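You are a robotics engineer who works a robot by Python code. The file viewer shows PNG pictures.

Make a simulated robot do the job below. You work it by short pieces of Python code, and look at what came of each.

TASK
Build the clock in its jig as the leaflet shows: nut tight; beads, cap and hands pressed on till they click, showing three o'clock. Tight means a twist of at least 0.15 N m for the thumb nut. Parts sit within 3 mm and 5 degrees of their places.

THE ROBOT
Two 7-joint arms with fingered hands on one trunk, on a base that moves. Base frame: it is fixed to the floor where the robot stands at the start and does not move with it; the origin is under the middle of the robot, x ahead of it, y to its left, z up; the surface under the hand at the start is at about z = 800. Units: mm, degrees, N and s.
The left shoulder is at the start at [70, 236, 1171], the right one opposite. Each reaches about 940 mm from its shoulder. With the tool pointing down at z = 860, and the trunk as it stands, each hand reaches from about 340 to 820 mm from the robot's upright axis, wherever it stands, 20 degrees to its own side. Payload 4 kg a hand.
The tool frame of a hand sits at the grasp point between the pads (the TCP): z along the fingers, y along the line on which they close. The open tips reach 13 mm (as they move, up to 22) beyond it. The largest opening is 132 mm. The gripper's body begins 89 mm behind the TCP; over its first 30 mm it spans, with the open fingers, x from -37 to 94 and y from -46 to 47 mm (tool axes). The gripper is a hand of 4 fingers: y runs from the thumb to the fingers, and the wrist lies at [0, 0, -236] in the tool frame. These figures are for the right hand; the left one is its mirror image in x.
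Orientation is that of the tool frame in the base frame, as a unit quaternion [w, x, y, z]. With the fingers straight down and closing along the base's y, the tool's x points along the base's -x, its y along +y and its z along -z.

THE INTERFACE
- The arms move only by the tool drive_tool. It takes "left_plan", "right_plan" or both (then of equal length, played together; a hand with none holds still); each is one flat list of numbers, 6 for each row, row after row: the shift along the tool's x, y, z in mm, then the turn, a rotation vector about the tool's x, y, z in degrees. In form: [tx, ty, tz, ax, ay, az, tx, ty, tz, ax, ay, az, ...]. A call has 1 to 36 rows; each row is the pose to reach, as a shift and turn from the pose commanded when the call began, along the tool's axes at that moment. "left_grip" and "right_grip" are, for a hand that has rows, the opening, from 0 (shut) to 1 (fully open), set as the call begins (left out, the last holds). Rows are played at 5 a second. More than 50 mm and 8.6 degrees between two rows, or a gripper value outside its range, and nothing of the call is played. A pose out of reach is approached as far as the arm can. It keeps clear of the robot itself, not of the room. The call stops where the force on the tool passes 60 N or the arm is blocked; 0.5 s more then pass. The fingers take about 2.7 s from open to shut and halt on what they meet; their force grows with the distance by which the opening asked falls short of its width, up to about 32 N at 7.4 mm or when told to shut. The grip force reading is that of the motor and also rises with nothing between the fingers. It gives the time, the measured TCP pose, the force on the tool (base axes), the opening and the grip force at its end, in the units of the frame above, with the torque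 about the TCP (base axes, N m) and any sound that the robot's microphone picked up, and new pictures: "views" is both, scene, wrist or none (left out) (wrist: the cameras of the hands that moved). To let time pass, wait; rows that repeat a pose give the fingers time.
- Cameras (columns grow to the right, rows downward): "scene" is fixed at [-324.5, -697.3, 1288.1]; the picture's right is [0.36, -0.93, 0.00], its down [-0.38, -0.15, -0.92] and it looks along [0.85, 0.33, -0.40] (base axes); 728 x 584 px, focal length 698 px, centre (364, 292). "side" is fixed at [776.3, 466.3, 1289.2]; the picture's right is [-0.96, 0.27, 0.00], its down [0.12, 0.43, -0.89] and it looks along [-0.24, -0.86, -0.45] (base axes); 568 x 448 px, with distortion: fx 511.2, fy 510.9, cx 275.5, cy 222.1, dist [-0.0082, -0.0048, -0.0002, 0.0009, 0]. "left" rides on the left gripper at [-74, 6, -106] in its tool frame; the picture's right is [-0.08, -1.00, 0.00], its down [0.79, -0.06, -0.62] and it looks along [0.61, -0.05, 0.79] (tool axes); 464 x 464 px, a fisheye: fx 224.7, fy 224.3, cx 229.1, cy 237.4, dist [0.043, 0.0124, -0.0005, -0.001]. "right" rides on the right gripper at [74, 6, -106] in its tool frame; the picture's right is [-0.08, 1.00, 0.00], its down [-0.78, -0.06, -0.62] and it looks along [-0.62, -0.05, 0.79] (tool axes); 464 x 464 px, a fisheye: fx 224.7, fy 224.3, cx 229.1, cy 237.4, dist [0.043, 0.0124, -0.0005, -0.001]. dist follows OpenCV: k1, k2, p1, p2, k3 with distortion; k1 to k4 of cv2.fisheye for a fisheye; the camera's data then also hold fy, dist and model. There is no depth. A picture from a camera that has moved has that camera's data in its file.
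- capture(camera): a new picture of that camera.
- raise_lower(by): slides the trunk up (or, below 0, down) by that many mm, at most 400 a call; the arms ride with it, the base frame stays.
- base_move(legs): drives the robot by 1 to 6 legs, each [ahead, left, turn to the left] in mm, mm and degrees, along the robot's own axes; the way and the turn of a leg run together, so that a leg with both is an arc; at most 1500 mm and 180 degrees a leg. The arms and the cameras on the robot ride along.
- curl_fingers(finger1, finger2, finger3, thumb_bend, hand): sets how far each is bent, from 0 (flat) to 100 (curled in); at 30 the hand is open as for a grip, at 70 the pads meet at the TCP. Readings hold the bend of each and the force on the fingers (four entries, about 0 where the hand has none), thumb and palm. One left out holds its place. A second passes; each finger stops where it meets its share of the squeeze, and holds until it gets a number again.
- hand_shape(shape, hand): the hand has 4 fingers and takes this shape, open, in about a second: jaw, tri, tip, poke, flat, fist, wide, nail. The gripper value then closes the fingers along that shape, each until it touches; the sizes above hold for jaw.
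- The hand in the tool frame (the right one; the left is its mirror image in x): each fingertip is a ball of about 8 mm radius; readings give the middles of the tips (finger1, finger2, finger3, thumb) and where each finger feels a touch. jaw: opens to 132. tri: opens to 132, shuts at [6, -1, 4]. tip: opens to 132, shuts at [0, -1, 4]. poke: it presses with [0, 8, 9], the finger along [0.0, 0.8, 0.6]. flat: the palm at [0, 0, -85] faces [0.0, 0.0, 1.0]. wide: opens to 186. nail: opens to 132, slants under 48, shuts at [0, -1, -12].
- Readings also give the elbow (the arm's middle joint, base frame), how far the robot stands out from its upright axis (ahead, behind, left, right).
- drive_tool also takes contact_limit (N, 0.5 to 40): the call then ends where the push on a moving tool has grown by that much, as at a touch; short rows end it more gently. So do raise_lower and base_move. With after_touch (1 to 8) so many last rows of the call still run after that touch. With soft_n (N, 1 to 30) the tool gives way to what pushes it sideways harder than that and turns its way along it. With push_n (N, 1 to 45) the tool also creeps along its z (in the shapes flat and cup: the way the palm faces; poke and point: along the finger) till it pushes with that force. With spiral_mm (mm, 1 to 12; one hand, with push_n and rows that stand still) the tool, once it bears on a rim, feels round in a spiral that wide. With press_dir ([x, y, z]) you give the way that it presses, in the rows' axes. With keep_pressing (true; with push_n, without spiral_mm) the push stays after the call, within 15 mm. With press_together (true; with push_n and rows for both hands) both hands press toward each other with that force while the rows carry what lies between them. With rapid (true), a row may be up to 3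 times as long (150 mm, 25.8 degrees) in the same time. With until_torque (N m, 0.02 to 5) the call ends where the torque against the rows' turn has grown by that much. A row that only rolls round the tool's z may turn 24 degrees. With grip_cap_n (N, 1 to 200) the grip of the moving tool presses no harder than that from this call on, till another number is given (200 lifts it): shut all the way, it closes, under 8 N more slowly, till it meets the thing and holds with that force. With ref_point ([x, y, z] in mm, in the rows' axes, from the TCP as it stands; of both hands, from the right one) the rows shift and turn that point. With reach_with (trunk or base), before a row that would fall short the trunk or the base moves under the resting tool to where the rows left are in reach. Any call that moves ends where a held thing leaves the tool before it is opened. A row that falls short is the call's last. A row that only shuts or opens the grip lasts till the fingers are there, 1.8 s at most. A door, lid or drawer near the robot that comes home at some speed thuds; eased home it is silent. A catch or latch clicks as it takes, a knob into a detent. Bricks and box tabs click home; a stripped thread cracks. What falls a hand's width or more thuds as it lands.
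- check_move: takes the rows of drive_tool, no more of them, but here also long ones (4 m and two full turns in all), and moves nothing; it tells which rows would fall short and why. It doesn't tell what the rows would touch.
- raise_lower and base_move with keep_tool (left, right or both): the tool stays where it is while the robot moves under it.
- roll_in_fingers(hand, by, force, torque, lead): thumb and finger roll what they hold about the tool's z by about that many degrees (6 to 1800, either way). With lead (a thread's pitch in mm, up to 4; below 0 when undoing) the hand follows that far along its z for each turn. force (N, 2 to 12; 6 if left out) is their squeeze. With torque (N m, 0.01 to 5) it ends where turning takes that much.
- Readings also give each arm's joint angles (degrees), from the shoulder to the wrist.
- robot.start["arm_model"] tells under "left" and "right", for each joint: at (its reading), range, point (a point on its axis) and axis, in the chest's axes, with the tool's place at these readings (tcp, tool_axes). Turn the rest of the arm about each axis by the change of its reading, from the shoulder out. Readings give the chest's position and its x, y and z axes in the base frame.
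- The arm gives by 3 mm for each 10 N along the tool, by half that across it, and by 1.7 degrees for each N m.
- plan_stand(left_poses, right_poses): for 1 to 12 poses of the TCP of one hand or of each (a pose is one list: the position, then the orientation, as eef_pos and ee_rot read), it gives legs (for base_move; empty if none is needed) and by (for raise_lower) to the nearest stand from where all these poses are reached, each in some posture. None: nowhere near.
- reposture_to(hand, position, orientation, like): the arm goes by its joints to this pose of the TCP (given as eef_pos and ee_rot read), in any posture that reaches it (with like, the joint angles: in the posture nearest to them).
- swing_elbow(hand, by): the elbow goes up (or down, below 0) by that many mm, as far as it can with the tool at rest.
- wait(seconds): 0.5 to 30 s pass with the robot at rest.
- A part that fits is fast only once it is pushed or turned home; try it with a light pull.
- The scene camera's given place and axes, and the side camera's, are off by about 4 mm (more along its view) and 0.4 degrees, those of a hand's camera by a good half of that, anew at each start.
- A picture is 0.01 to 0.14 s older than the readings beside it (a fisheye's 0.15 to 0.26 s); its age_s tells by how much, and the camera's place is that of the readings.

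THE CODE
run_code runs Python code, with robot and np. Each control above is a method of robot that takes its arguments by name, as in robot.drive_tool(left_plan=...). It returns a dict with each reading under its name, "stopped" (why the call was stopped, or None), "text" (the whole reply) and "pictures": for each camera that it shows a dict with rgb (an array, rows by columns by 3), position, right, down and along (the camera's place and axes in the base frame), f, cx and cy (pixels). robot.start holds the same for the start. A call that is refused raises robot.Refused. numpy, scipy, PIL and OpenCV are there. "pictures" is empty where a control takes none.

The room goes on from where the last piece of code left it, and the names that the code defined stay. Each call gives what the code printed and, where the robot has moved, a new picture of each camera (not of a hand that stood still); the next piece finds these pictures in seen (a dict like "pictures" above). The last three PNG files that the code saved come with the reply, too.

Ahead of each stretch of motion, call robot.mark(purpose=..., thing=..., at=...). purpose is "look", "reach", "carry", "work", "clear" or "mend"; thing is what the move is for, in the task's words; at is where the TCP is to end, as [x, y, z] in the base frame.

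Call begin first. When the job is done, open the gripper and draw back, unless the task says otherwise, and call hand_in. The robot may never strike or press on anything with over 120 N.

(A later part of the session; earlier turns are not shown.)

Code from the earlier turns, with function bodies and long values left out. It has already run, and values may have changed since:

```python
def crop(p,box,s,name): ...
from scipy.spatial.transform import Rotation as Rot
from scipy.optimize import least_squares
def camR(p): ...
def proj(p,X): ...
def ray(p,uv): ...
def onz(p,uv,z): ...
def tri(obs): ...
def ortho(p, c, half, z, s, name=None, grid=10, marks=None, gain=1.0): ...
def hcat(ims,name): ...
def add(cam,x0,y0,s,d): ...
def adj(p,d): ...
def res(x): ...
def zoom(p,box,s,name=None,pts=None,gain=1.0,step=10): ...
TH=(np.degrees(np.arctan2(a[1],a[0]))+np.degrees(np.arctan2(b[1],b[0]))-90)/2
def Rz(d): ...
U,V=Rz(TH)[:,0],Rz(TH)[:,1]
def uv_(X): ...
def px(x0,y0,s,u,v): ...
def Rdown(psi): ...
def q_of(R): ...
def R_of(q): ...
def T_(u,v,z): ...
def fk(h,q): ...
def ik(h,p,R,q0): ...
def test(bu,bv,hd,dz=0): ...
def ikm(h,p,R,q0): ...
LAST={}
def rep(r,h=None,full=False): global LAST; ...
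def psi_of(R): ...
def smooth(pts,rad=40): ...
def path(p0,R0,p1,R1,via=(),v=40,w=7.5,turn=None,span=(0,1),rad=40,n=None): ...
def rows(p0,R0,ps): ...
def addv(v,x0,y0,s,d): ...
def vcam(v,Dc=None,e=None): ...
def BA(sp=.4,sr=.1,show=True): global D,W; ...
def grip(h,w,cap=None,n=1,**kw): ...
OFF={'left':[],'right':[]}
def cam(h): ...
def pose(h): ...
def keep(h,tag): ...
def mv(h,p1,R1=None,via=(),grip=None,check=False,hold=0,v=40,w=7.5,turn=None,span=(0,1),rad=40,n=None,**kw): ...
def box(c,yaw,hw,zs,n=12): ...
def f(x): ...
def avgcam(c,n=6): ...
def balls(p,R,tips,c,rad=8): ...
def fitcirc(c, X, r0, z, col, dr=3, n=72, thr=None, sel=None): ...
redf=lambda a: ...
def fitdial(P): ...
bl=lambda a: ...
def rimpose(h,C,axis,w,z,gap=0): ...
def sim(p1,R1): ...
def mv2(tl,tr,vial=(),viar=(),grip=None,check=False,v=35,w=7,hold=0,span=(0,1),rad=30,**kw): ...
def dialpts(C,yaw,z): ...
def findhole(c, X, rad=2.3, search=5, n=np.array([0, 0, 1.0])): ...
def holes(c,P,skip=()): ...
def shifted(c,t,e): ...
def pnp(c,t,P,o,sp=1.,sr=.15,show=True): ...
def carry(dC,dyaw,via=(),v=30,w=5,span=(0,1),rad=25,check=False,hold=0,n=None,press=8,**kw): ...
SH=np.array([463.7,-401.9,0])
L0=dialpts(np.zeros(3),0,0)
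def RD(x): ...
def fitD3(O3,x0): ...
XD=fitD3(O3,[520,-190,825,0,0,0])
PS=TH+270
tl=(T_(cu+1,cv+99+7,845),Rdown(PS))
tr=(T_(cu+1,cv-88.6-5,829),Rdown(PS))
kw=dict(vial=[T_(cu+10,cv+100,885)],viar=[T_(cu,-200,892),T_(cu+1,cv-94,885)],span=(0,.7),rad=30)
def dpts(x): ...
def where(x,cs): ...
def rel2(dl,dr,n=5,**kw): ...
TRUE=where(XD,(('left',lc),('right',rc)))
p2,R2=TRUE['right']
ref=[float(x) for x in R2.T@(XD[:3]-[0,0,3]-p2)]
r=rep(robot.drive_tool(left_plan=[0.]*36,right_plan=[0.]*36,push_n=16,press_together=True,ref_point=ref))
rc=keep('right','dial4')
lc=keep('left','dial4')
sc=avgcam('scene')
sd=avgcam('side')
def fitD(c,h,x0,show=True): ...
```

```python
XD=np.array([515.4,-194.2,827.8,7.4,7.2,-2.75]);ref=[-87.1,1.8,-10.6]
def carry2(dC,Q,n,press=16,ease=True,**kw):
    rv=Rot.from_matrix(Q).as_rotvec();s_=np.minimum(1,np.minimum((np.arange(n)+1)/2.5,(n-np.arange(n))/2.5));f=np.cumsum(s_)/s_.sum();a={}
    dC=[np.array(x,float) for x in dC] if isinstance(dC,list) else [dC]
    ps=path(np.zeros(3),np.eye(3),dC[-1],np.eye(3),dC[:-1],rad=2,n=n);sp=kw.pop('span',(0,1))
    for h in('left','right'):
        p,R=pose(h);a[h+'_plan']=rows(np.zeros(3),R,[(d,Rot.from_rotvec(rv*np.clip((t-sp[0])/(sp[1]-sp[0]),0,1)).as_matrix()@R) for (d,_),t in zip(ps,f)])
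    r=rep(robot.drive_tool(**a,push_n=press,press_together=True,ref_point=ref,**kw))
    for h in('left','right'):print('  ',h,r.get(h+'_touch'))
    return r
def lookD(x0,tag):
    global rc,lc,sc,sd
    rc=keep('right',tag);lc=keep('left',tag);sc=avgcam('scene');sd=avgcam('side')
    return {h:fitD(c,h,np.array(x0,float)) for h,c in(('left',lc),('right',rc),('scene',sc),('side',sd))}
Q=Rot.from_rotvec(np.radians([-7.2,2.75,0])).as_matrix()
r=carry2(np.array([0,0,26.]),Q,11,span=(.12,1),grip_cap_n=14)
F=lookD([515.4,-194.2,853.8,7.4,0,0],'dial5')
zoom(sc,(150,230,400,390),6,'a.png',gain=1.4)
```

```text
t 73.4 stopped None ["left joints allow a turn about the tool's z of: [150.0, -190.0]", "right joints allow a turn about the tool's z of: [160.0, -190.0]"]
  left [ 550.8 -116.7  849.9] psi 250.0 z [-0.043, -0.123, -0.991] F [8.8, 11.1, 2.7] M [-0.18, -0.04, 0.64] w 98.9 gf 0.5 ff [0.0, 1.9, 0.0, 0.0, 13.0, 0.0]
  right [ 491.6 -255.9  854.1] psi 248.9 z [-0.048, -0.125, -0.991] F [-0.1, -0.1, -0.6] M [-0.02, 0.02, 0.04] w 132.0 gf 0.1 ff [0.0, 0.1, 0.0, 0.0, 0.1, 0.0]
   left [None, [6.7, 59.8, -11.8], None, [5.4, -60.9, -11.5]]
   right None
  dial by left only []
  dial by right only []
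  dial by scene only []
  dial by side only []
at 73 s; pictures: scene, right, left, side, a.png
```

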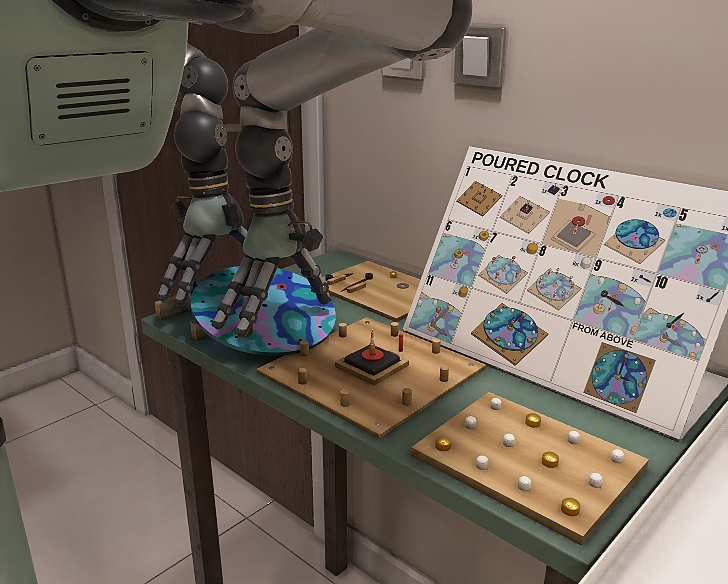

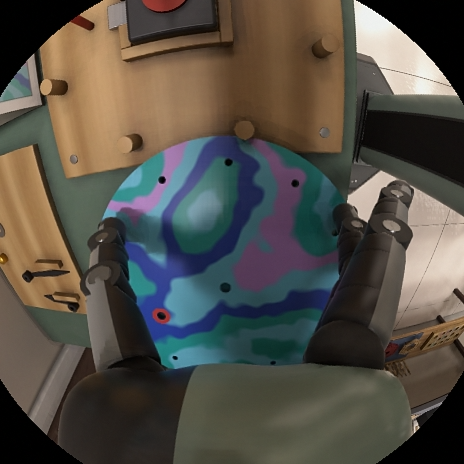

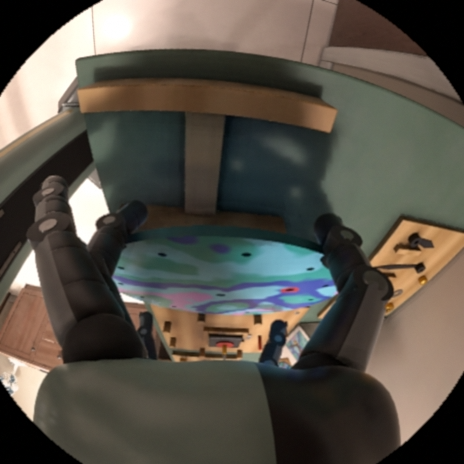

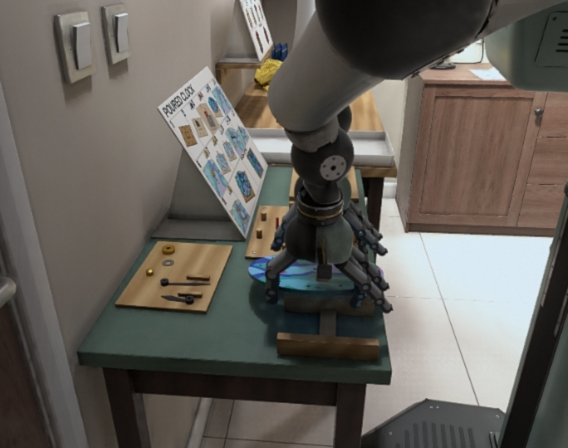

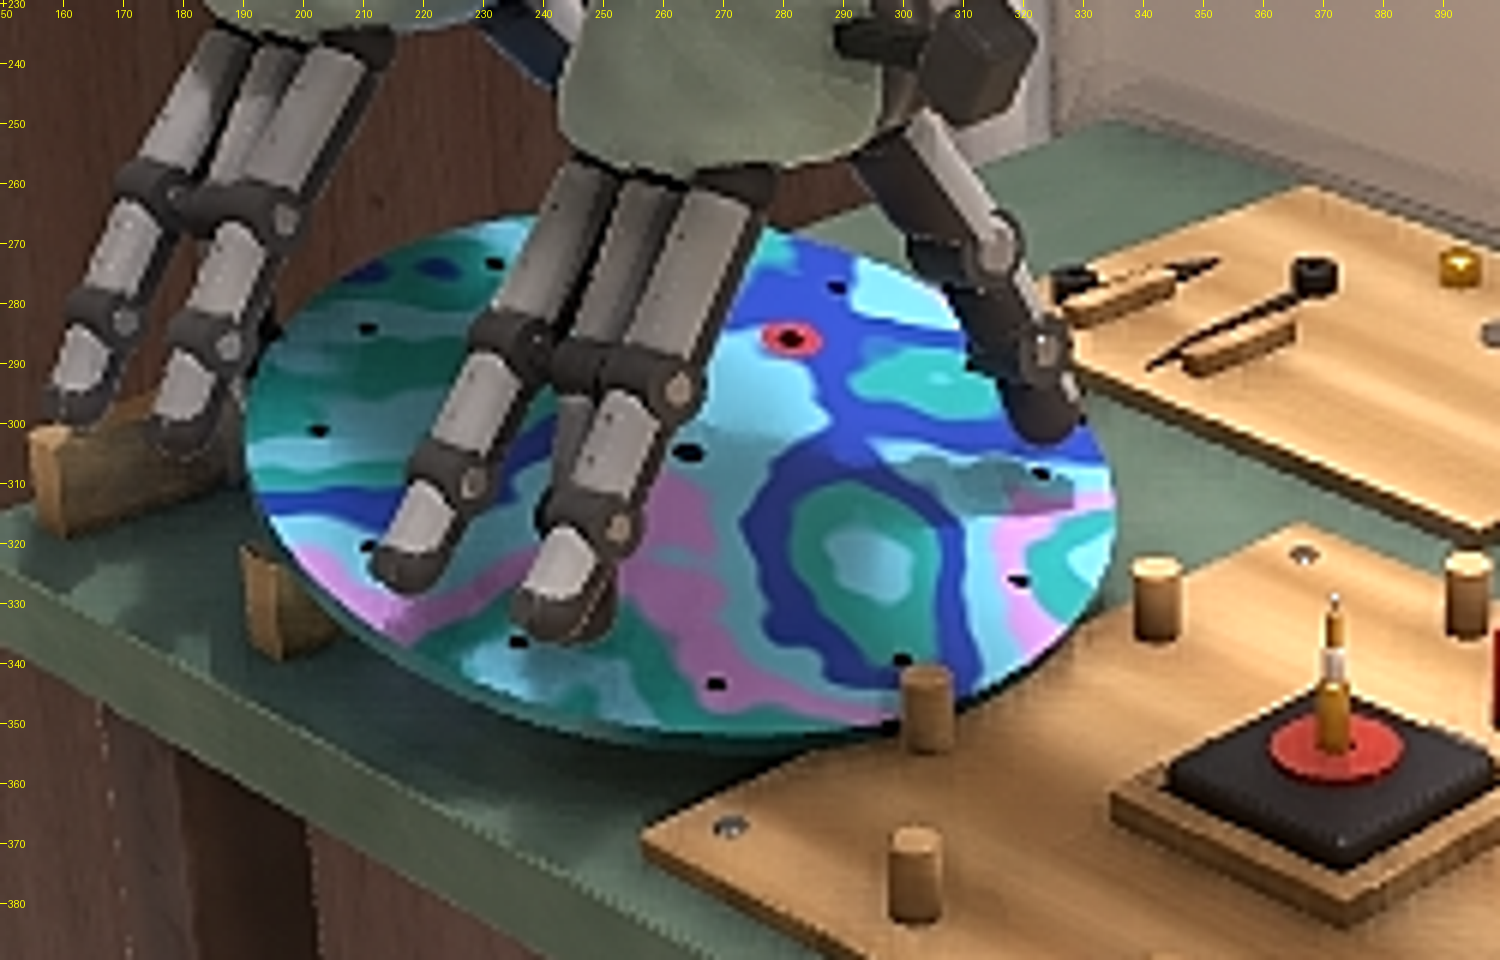

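```python
robot.mark(purpose='mend',thing='dial',at=[556,-96,834])
p,R=pose('left')
r=mv('left',p+T_(0,19,-16),R,via=[p+T_(0,4,-1),p+T_(0,13,-13)],n=10,rad=3)
print(r.get('left_touch'))
F=lookD([515.4,-197,827,7.4,7.2,-2.75],'dial6')
zoom(sc,(150,230,400,390),6,'a.png',gain=1.4)
```

```text
t 75.9 stopped None ["left joints allow a turn about the tool's z of: [150.0, -200.0]"]
  left [ 554.  -104.1  834.1] psi 248.8 z [-0.049, -0.126, -0.991] F [1.3, 1.9, -0.7] M [0.0, 0.01, 0.02] w 87.1 gf 0.7 ff [0.0, 0.6, 0.0, 0.2, 1.2, 0.0]
   pose [ 553.65 -103.6   832.55] err [-4.58 -4.14 -0.75] rot err [-0.05  0.18 -1.25] rows 10 q [79.6, 59.8, -117.0, 124.7, -54.4, -21.0, -26.8]
[None, [6.5, 50.3, -3.9], None, [8.3, -51.2, -6.2]]
  dial by left only ['h9', 'dc']
  dial by right [ 517.27 -199.12  830.05    5.83    7.66   -4.67] in tool [-64.79  -0.92  15.45] yaw rel 116.94 8 res 0.17
  dial by scene [ 516.26 -199.18  828.62    6.37    7.62   -4.11]  9 res 0.10
  dial by side only ['h9']
at 76 s; pictures: scene, left, side, a.png
```

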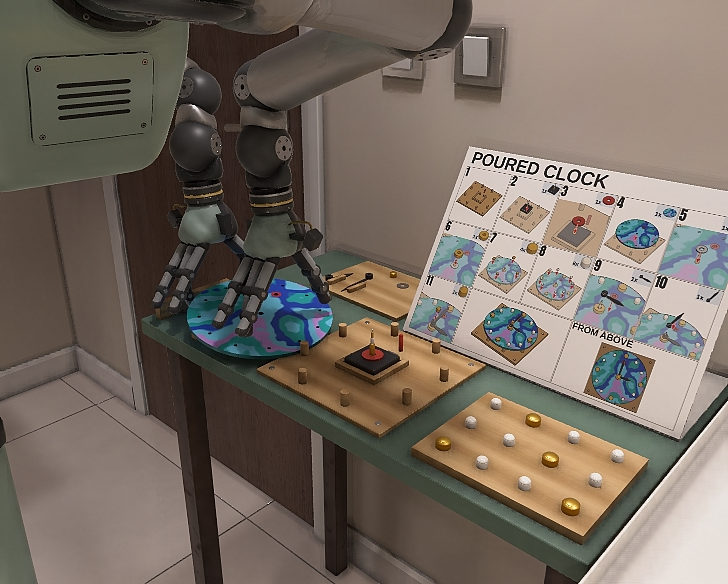

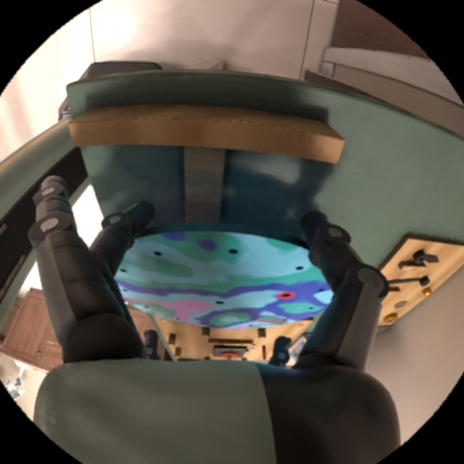

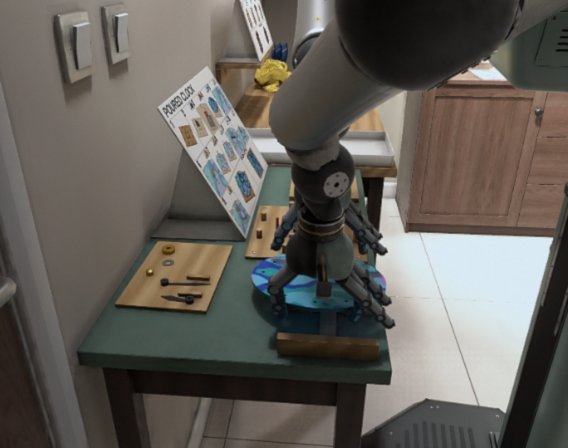

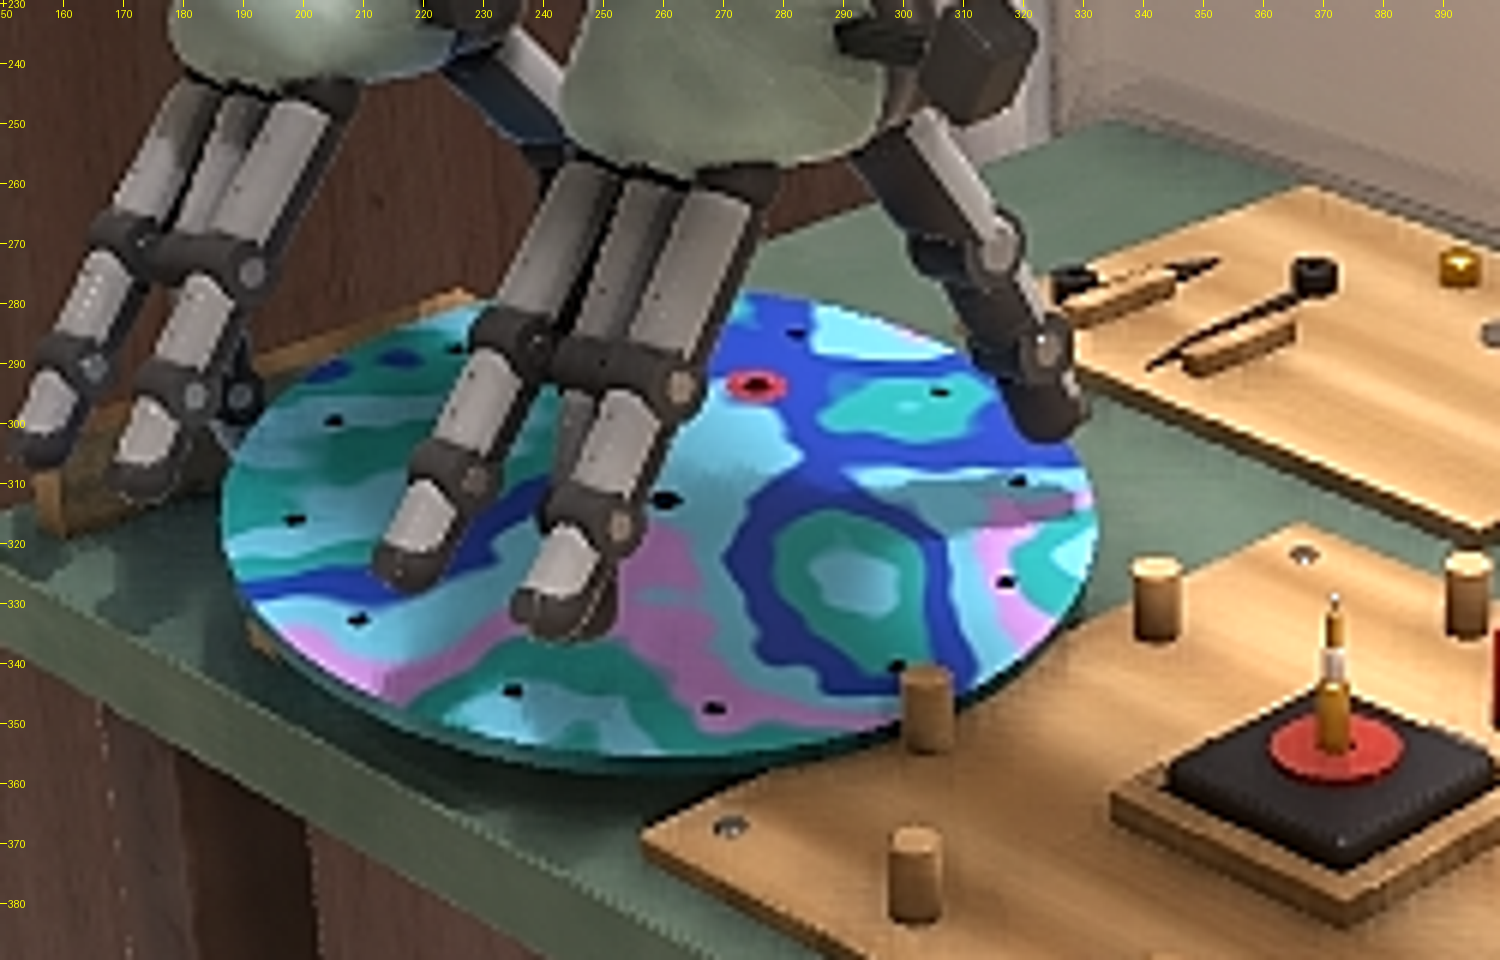

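```python
def hookR(ang,th=30): # ang: outward direction in table axes
    o=Rz(TH+ang)[:,0];k=np.array([0,0,1.]);t=np.radians(th)
    z=-k*np.cos(t)-o*np.sin(t);y=o*np.cos(t)-k*np.sin(t);return np.c_[np.cross(y,z),y,z]
def hook(C,ang,rad,z,th=30,tip=(0,8,5)):
    R=hookR(ang,th);return np.r_[C[:2],z]+rad*Rz(TH+ang)[:,0]-R@np.array(tip,float),R
C1=T_(554,102,0)
CH=np.array(LAST['chest position']);RC=np.array(LAST['chest axes']).T
for h,C,ang,rad,z in [('left',C1,117,135,870),('left',C1,117,100,815),('left',C1,117,100,875),('left',SH,90,100,875),('left',SH,90,100,817),('right',C1,297,130,815),('right',C1,297,100,875),('right',SH,270,100,875),('right',SH,270,100,817)]:
    p1,R1=hook(C,ang,rad,z);q,e,m=ikm(h,RC.T@(p1-CH),RC.T@R1,np.array([85,30,-110,100,-55,0,0]));print(h,ang,rad,z,np.round(q),'%.1f %.0f'%(e,m),'elbow',np.round(uv_(RC@fk(h,q)[2][3]+CH)))
p,R=pose('left');tl=hook(C1,117,140,875)
t=mv('left',*tl,via=[p+T_(0,8,45)],span=(.2,1),check=True)
RP=Rot.from_rotvec(U*np.radians(20)).as_matrix()@Rdown(PS)
def pushp(v,z,u=553.7):return T_(u,v,z)-RP@np.array([0,-.8,4.5])
t=mv('right',pushp(-93,818),RP,via=[pushp(-96,850)],check=True)
```

```text
left 117 135 870 [  70.  106. -117.  131.  -27.   -2. -138.] 0.0 13 elbow [ 243.  478. 1331.]
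left 117 100 815 [  56.   92. -114.  125.  -14.   -8. -136.] 0.0 19 elbow [ 319.  477. 1302.]
left 117 100 875 [  72.  102. -117.  133.  -28.   -7. -132.] 0.0 11 elbow [ 269.  480. 1321.]
left 90 100 875 [  83.   40. -117.  120.  -34.  -14. -106.] 0.0 24 elbow [ 577.  303. 1272.]
left 90 100 817 [  74.   39. -116.  113.  -31.  -15. -114.] 0.0 31 elbow [ 569.  297. 1228.]
right 297 130 815 [  76.    5. -113.   78.  -44.   14. -138.] 0.0 28 elbow [ 561. -373. 1228.]
right 297 100 875 [  83.    4. -112.   86.  -44.   14. -128.] 0.0 27 elbow [ 571. -366. 1272.]
right 270 100 875 [  83.   59. -113.  114.  -42.    6. -135.] 0.0 30 elbow [ 399. -638. 1286.]
right 270 100 817 [  75.   55. -114.  107.  -37.    5. -140.] 0.0 32 elbow [ 410. -626. 1255.]
12 rows every row is in reach
left fingertips at the last pose, as now bent (base frame): [[553.0, 123.0, 842.0], [535.0, 71.0, 853.0], [507.0, 117.0, 841.0], [544.0, -17.0, 907.0]]
6 rows every row is in reach
right fingertips at the last pose, as now bent (base frame): [[378.0, -276.0, 824.0], [411.0, -260.0, 818.0], [390.0, -235.0, 842.0], [551.0, -314.0, 819.0]]
at 76 s; pictures: scene, side
```

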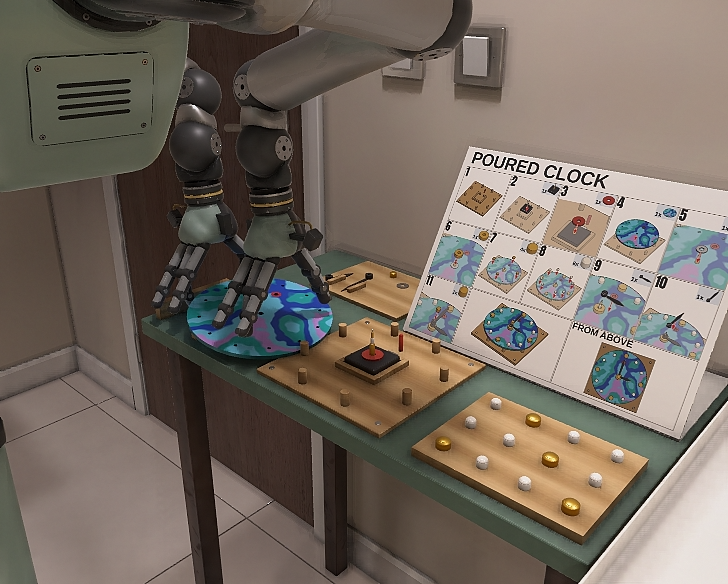

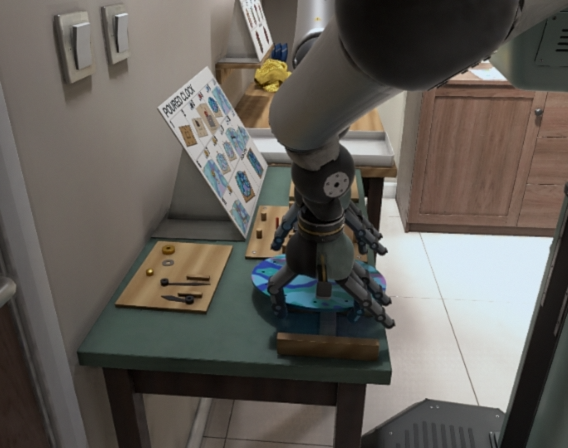

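```python
r=grip('left',118)
p,R=pose('left')
r=mv2(tl,(pushp(-94,821),RP),vial=[p+T_(0,8,45)],viar=[pushp(-97,850)],span=(.15,.9),rad=20,w=8)
F=lookD([516.6,-199.2,828,6.1,7.4,-3.5],'dial7')
XD=F['scene'];TRUE=where(XD,(('right',rc),))
zoom(sc,(150,230,400,390),6,'a.png',gain=1.4)
```

```text
t 77.1 stopped None ["left joints allow a turn about the tool's z of: [150.0, -200.0]"]
  left [ 554.4 -104.2  834.2] psi 248.8 z [-0.049, -0.126, -0.991] F [-0.5, 0.5, 0.4] M [-0.02, 0.03, 0.02] w 117.3 gf 0.2 ff [0.0, 0.1, 0.0, 0.0, 0.0, 0.0]
   tips [[-23.3, 101.6, -12.6], [0.0, 66.7, 5.0], [23.3, 101.9, -11.7], [0.3, -68.6, 4.6]]
t 79.9 stopped None ["left joints allow a turn about the tool's z of: [30.0, -310.0]", "right joints allow a turn about the tool's z of: [200.0, -170.0]"]
  left [540.1  28.7 883.1] psi 185.8 z [0.054, -0.503, -0.862] F [0.5, 0.6, -0.8] M [-0.01, 0.02, -0.01] w 117.2 gf 0.0 ff [0.1, 0.1, 0.0, 0.0, 0.0, 0.1]
  right [ 479.7 -287.5  826.3] psi 248.8 z [0.117, 0.314, -0.942] F [-0.1, 0.1, 0.8] M [0.0, 0.0, 0.0] w 132.0 gf 0.0 ff [0.0, 0.0, 0.1, 0.1, 0.0, 0.0]
   left [539.17  29.13 883.05] err [-0.5  -0.93 -0.28] [77.5, 109.8, -120.7, 131.7, -31.6, -1.0, -139.0]
   right [ 479.86 -287.27  826.05] err [-1.3   1.37  0.82] [77.3, 19.4, -113.4, 108.7, -46.9, -15.9, -14.7]
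  dial by left [ 515.4  -199.52  827.12    6.22    7.08   -2.86] in tool [  46.25 -166.13  161.97] yaw rel 180.58 4 res 0.11
  dial by right [ 516.52 -198.04  827.1     5.96    7.32   -2.56] in tool [-91.23  -2.07  31.28] yaw rel 117.15 11 res 0.28
  dial by scene [ 514.74 -200.14  827.42    6.08    6.99   -2.74]  8 res 0.13
  dial by side [ 516.52 -197.97  827.38    6.22    7.05   -2.78]  4 res 0.08
  pnp [-1.56 -2.07  0.58 -0.24 -0.21  0.11] {'h12': 0.3, 'h1': 0.1, 'h2': 0.2, 'h3': 0.0, 'h4': 0.1, 'h5': 0.2, 'h6': 0.1, 'h7': 0.2, 'h8': 0.4, 'h9': 0.0, 'h11': 0.2, 'dc': 0.0, 'dr': 0.0}
right [550.48 -97.23 826.63] tips r,z rel. dial top [(156.5, 15.7), (122.2, 7.2), (129.2, 28.3), (120.2, 7.4)] [array([475.88, -96.35, 822.01]), array([626.78, -95.42, 822.43])]
at 80 s; pictures: scene, right, left, side, a.png
```

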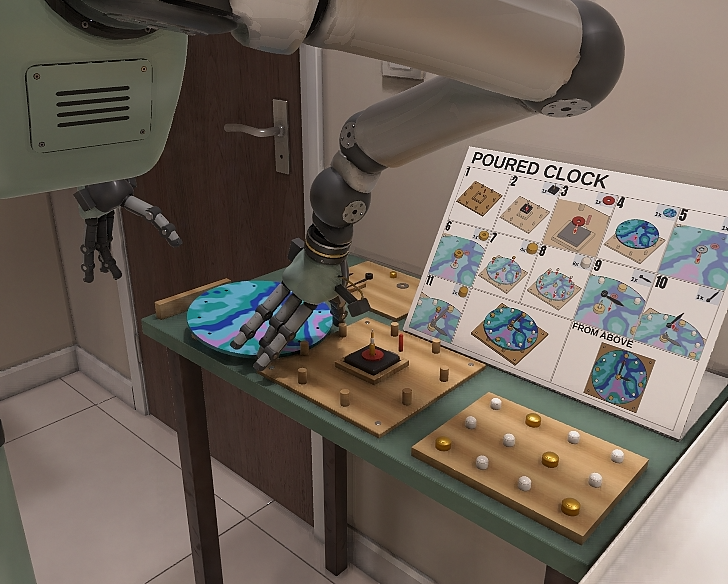

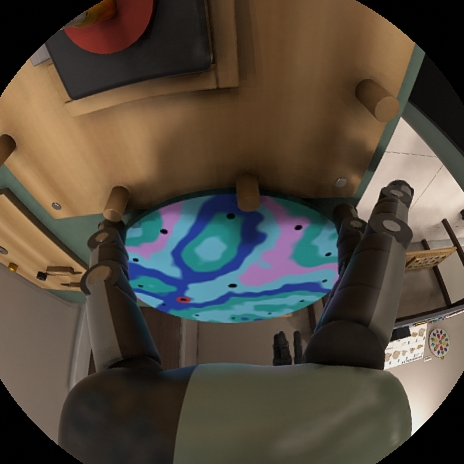

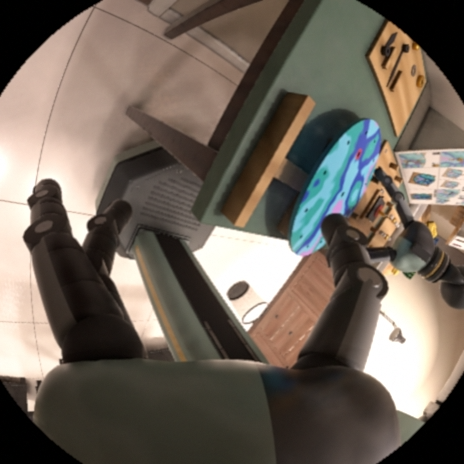

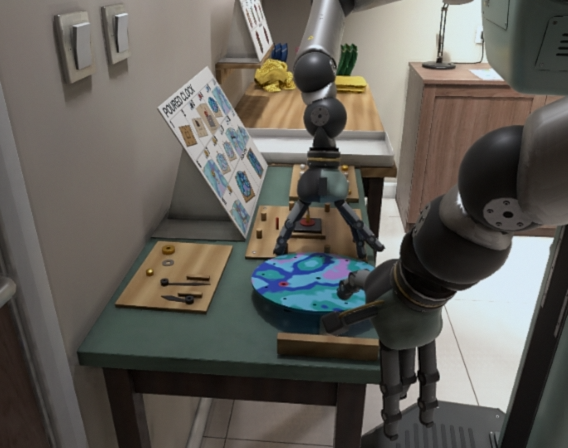

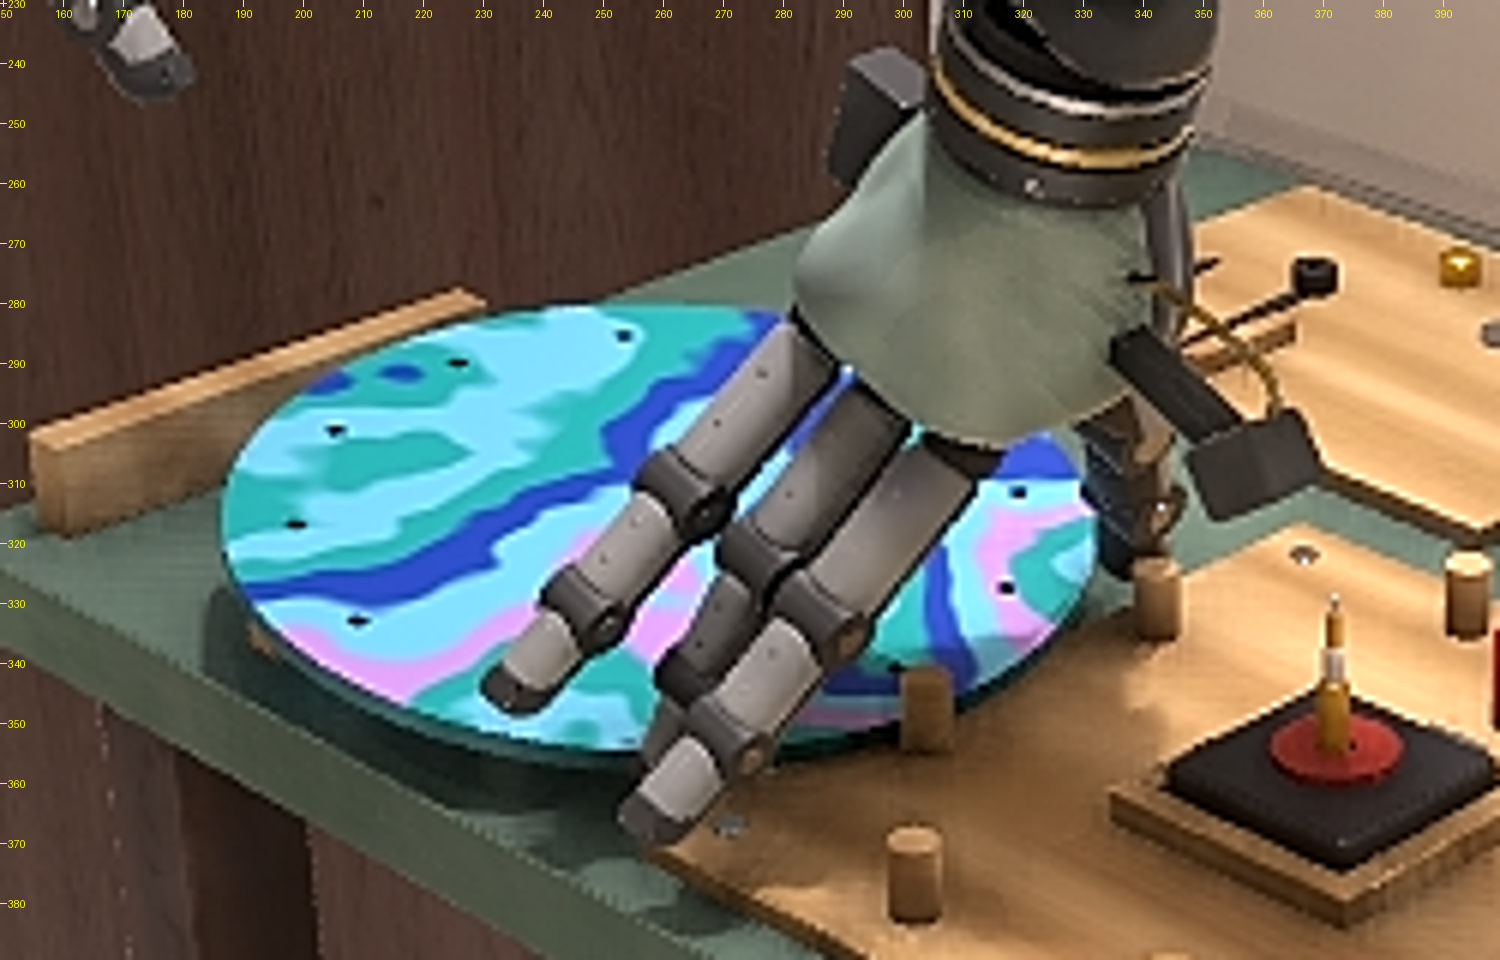

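```python
p,R=pose('right')
r=mv('right',p+T_(1,38,-11.3),R,via=[p+T_(1,2.5,-6.3),p+T_(1,9,-9.5),p+T_(1,16,-11.3)],v=4.5,rad=3,contact_limit=7)
print(r.get('right_touch'))
c=XD[:3]+T_(0,33,0)
F=lookD([c[0],c[1],826,6.1,9.5,-3.7],'dial8')
zoom(sc,(150,230,400,390),6,'a.png',gain=1.4)
```

```text
t 82.6 stopped None ["right joints allow a turn about the tool's z of: [200.0, -180.0]"]
  right [ 493.7 -254.5  815.6] psi 248.8 z [0.117, 0.314, -0.942] F [-0.4, -1.1, 0.3] M [-0.01, 0.02, 0.01] w 131.1 gf 0.1 ff [0.1, 0.5, 0.0, 0.0, 0.5, 0.1]
   pose [ 494.57 -253.38  814.32] err [ 0.06 -1.19 -0.42] rot err [ 0.09 -0.03 -0.04] rows 12 q [75.0, 13.3, -112.5, 103.4, -47.4, -16.4, -13.5]
[None, [-5.7, 69.2, 6.2], None, [-6.7, -70.2, 6.9]]
  dial by left [ 526.11 -171.58  825.84    7.35   10.32   -3.96] in tool [  33.83 -141.35  148.91] yaw rel 181.65 4 res 0.12
  dial by right [ 526.64 -168.28  825.8     7.18   10.29   -3.85] in tool [-89.5    0.84  19.78] yaw rel 118.42 13 res 0.35
  dial by scene [ 524.93 -170.23  826.13    7.39   10.38   -3.64]  8 res 0.14
  dial by side [ 526.3  -168.97  825.52    7.16   10.26   -4.03]  4 res 0.10
at 83 s; pictures: scene, right, side, a.png
```

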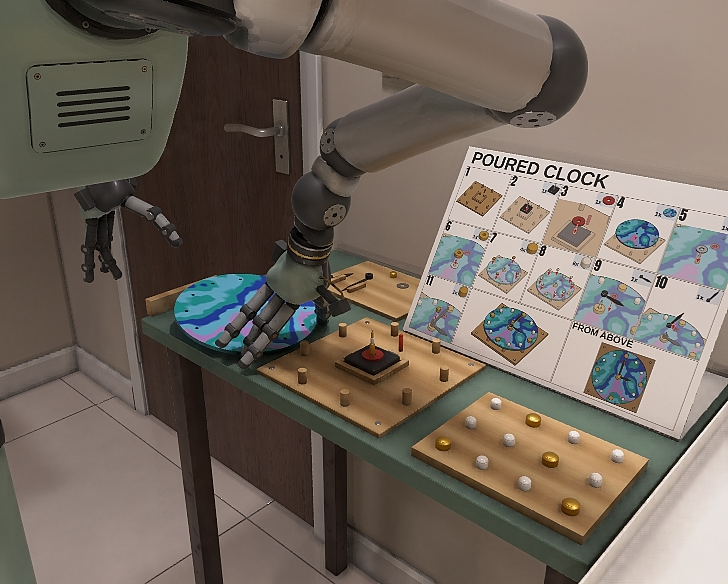

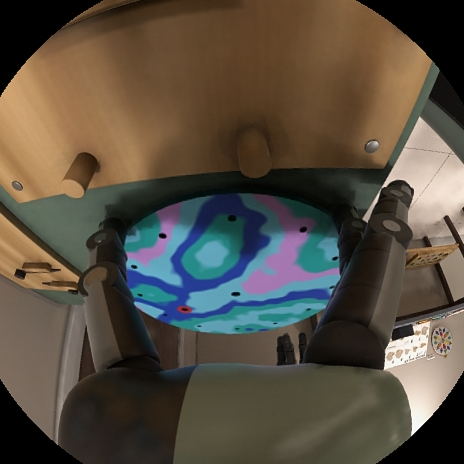

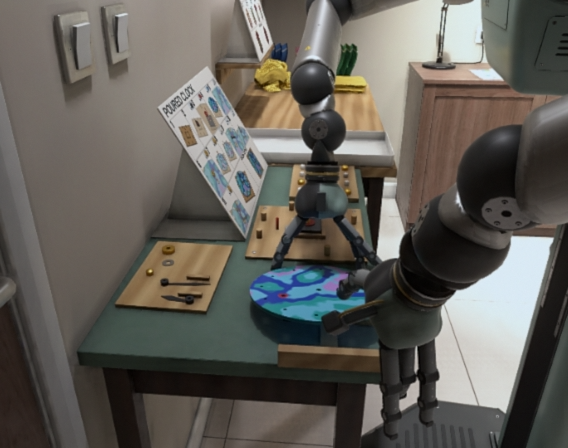

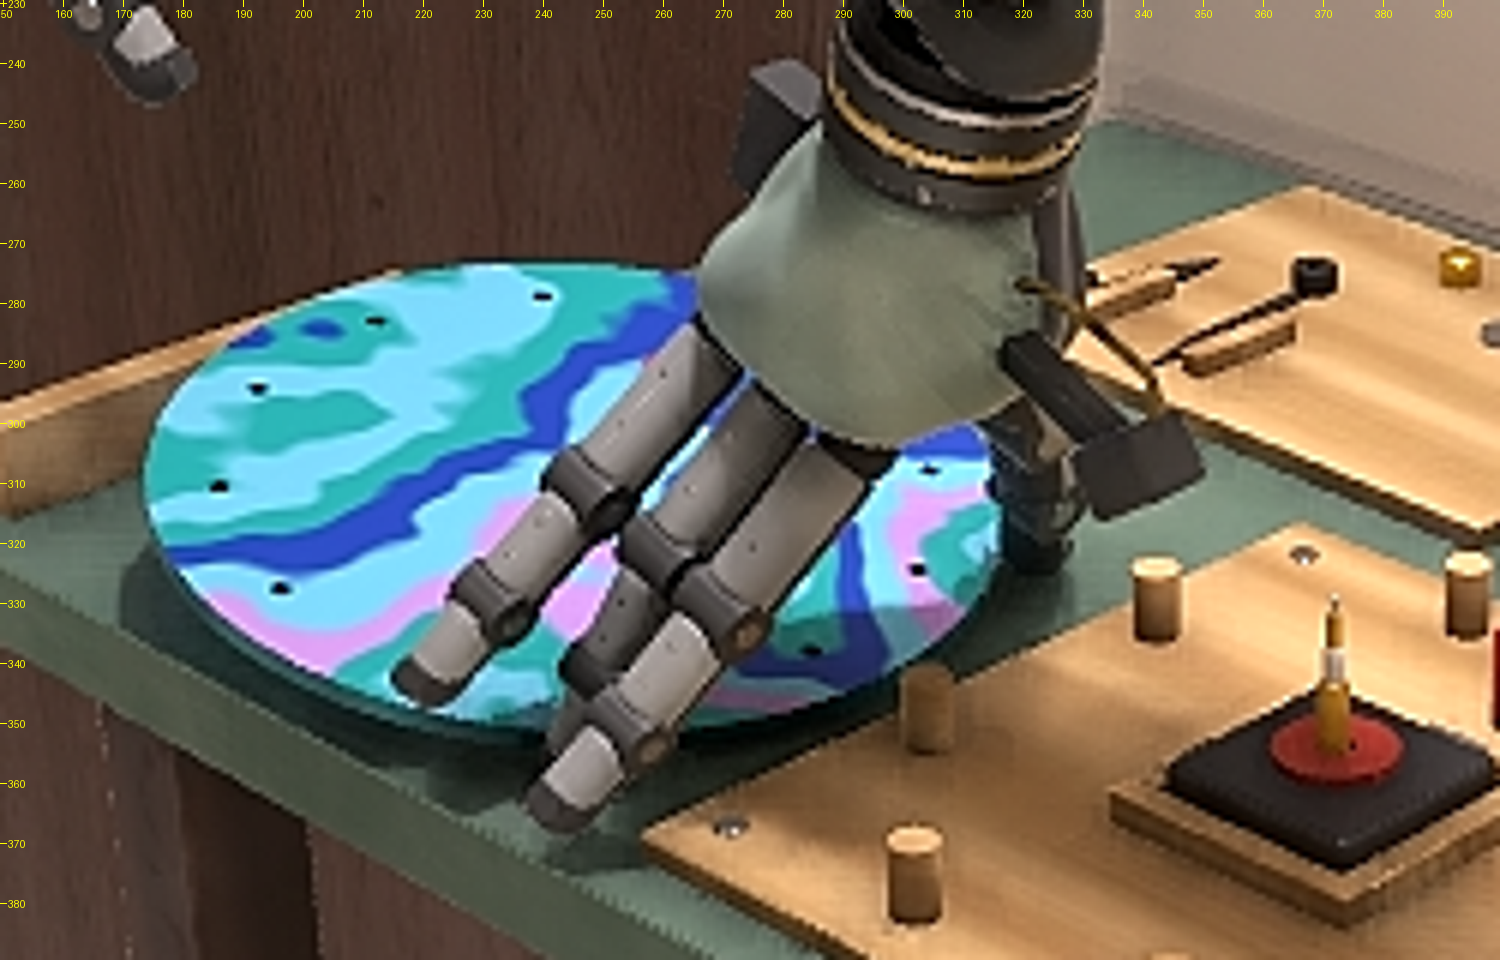

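```python
r=rep(robot.hand_shape(shape='jaw',hand='left'),'left')
r=rep(robot.curl_fingers(finger1=70,finger2=70,finger3=70,thumb_bend=18,hand='left'),'left');print(r['left_fingertips'],r['left_bend'])
lc=keep('left','hook0');sd=avgcam('side');sc=avgcam('scene');p,R=pose('left')
zoom(sd,(255,290,460,440),6,'a.png',gain=1.6)
zoom(sc,(60,170,260,345),6,'b.png',gain=1.6,pts=balls(p,R,LAST['left_fingertips'],sc))
zoom(lc,(160,70,400,290),5,'c.png',gain=1.3)
```

```text
t 83.5 stopped None []
  left [539.7  29.3 884.3] psi 185.8 z [0.053, -0.503, -0.862] F [0.1, -0.2, 1.1] M [0.01, 0.01, 0.0] w 131.3 gf 0.1 ff [0.1, 0.0, 0.0, 0.1, 0.0, 0.0]
t 84.8 stopped None []
  left [539.7  29.3 884.3] psi 185.8 z [0.053, -0.503, -0.862] F [0.5, 0.5, 0.4] M [0.01, 0.03, -0.02] w 119.7 gf 0.1 ff [0.0, 0.1, 0.1, 0.1, 0.0, 0.0]
[[-23.0, 45.5, 11.2], [-0.1, 44.4, 11.5], [22.4, 45.9, 10.8], [-0.1, -86.6, -1.8]] [46.0, 47.0, 46.0, 30.0]
at 85 s; pictures: scene, side, a.png, b.png, c.png
```

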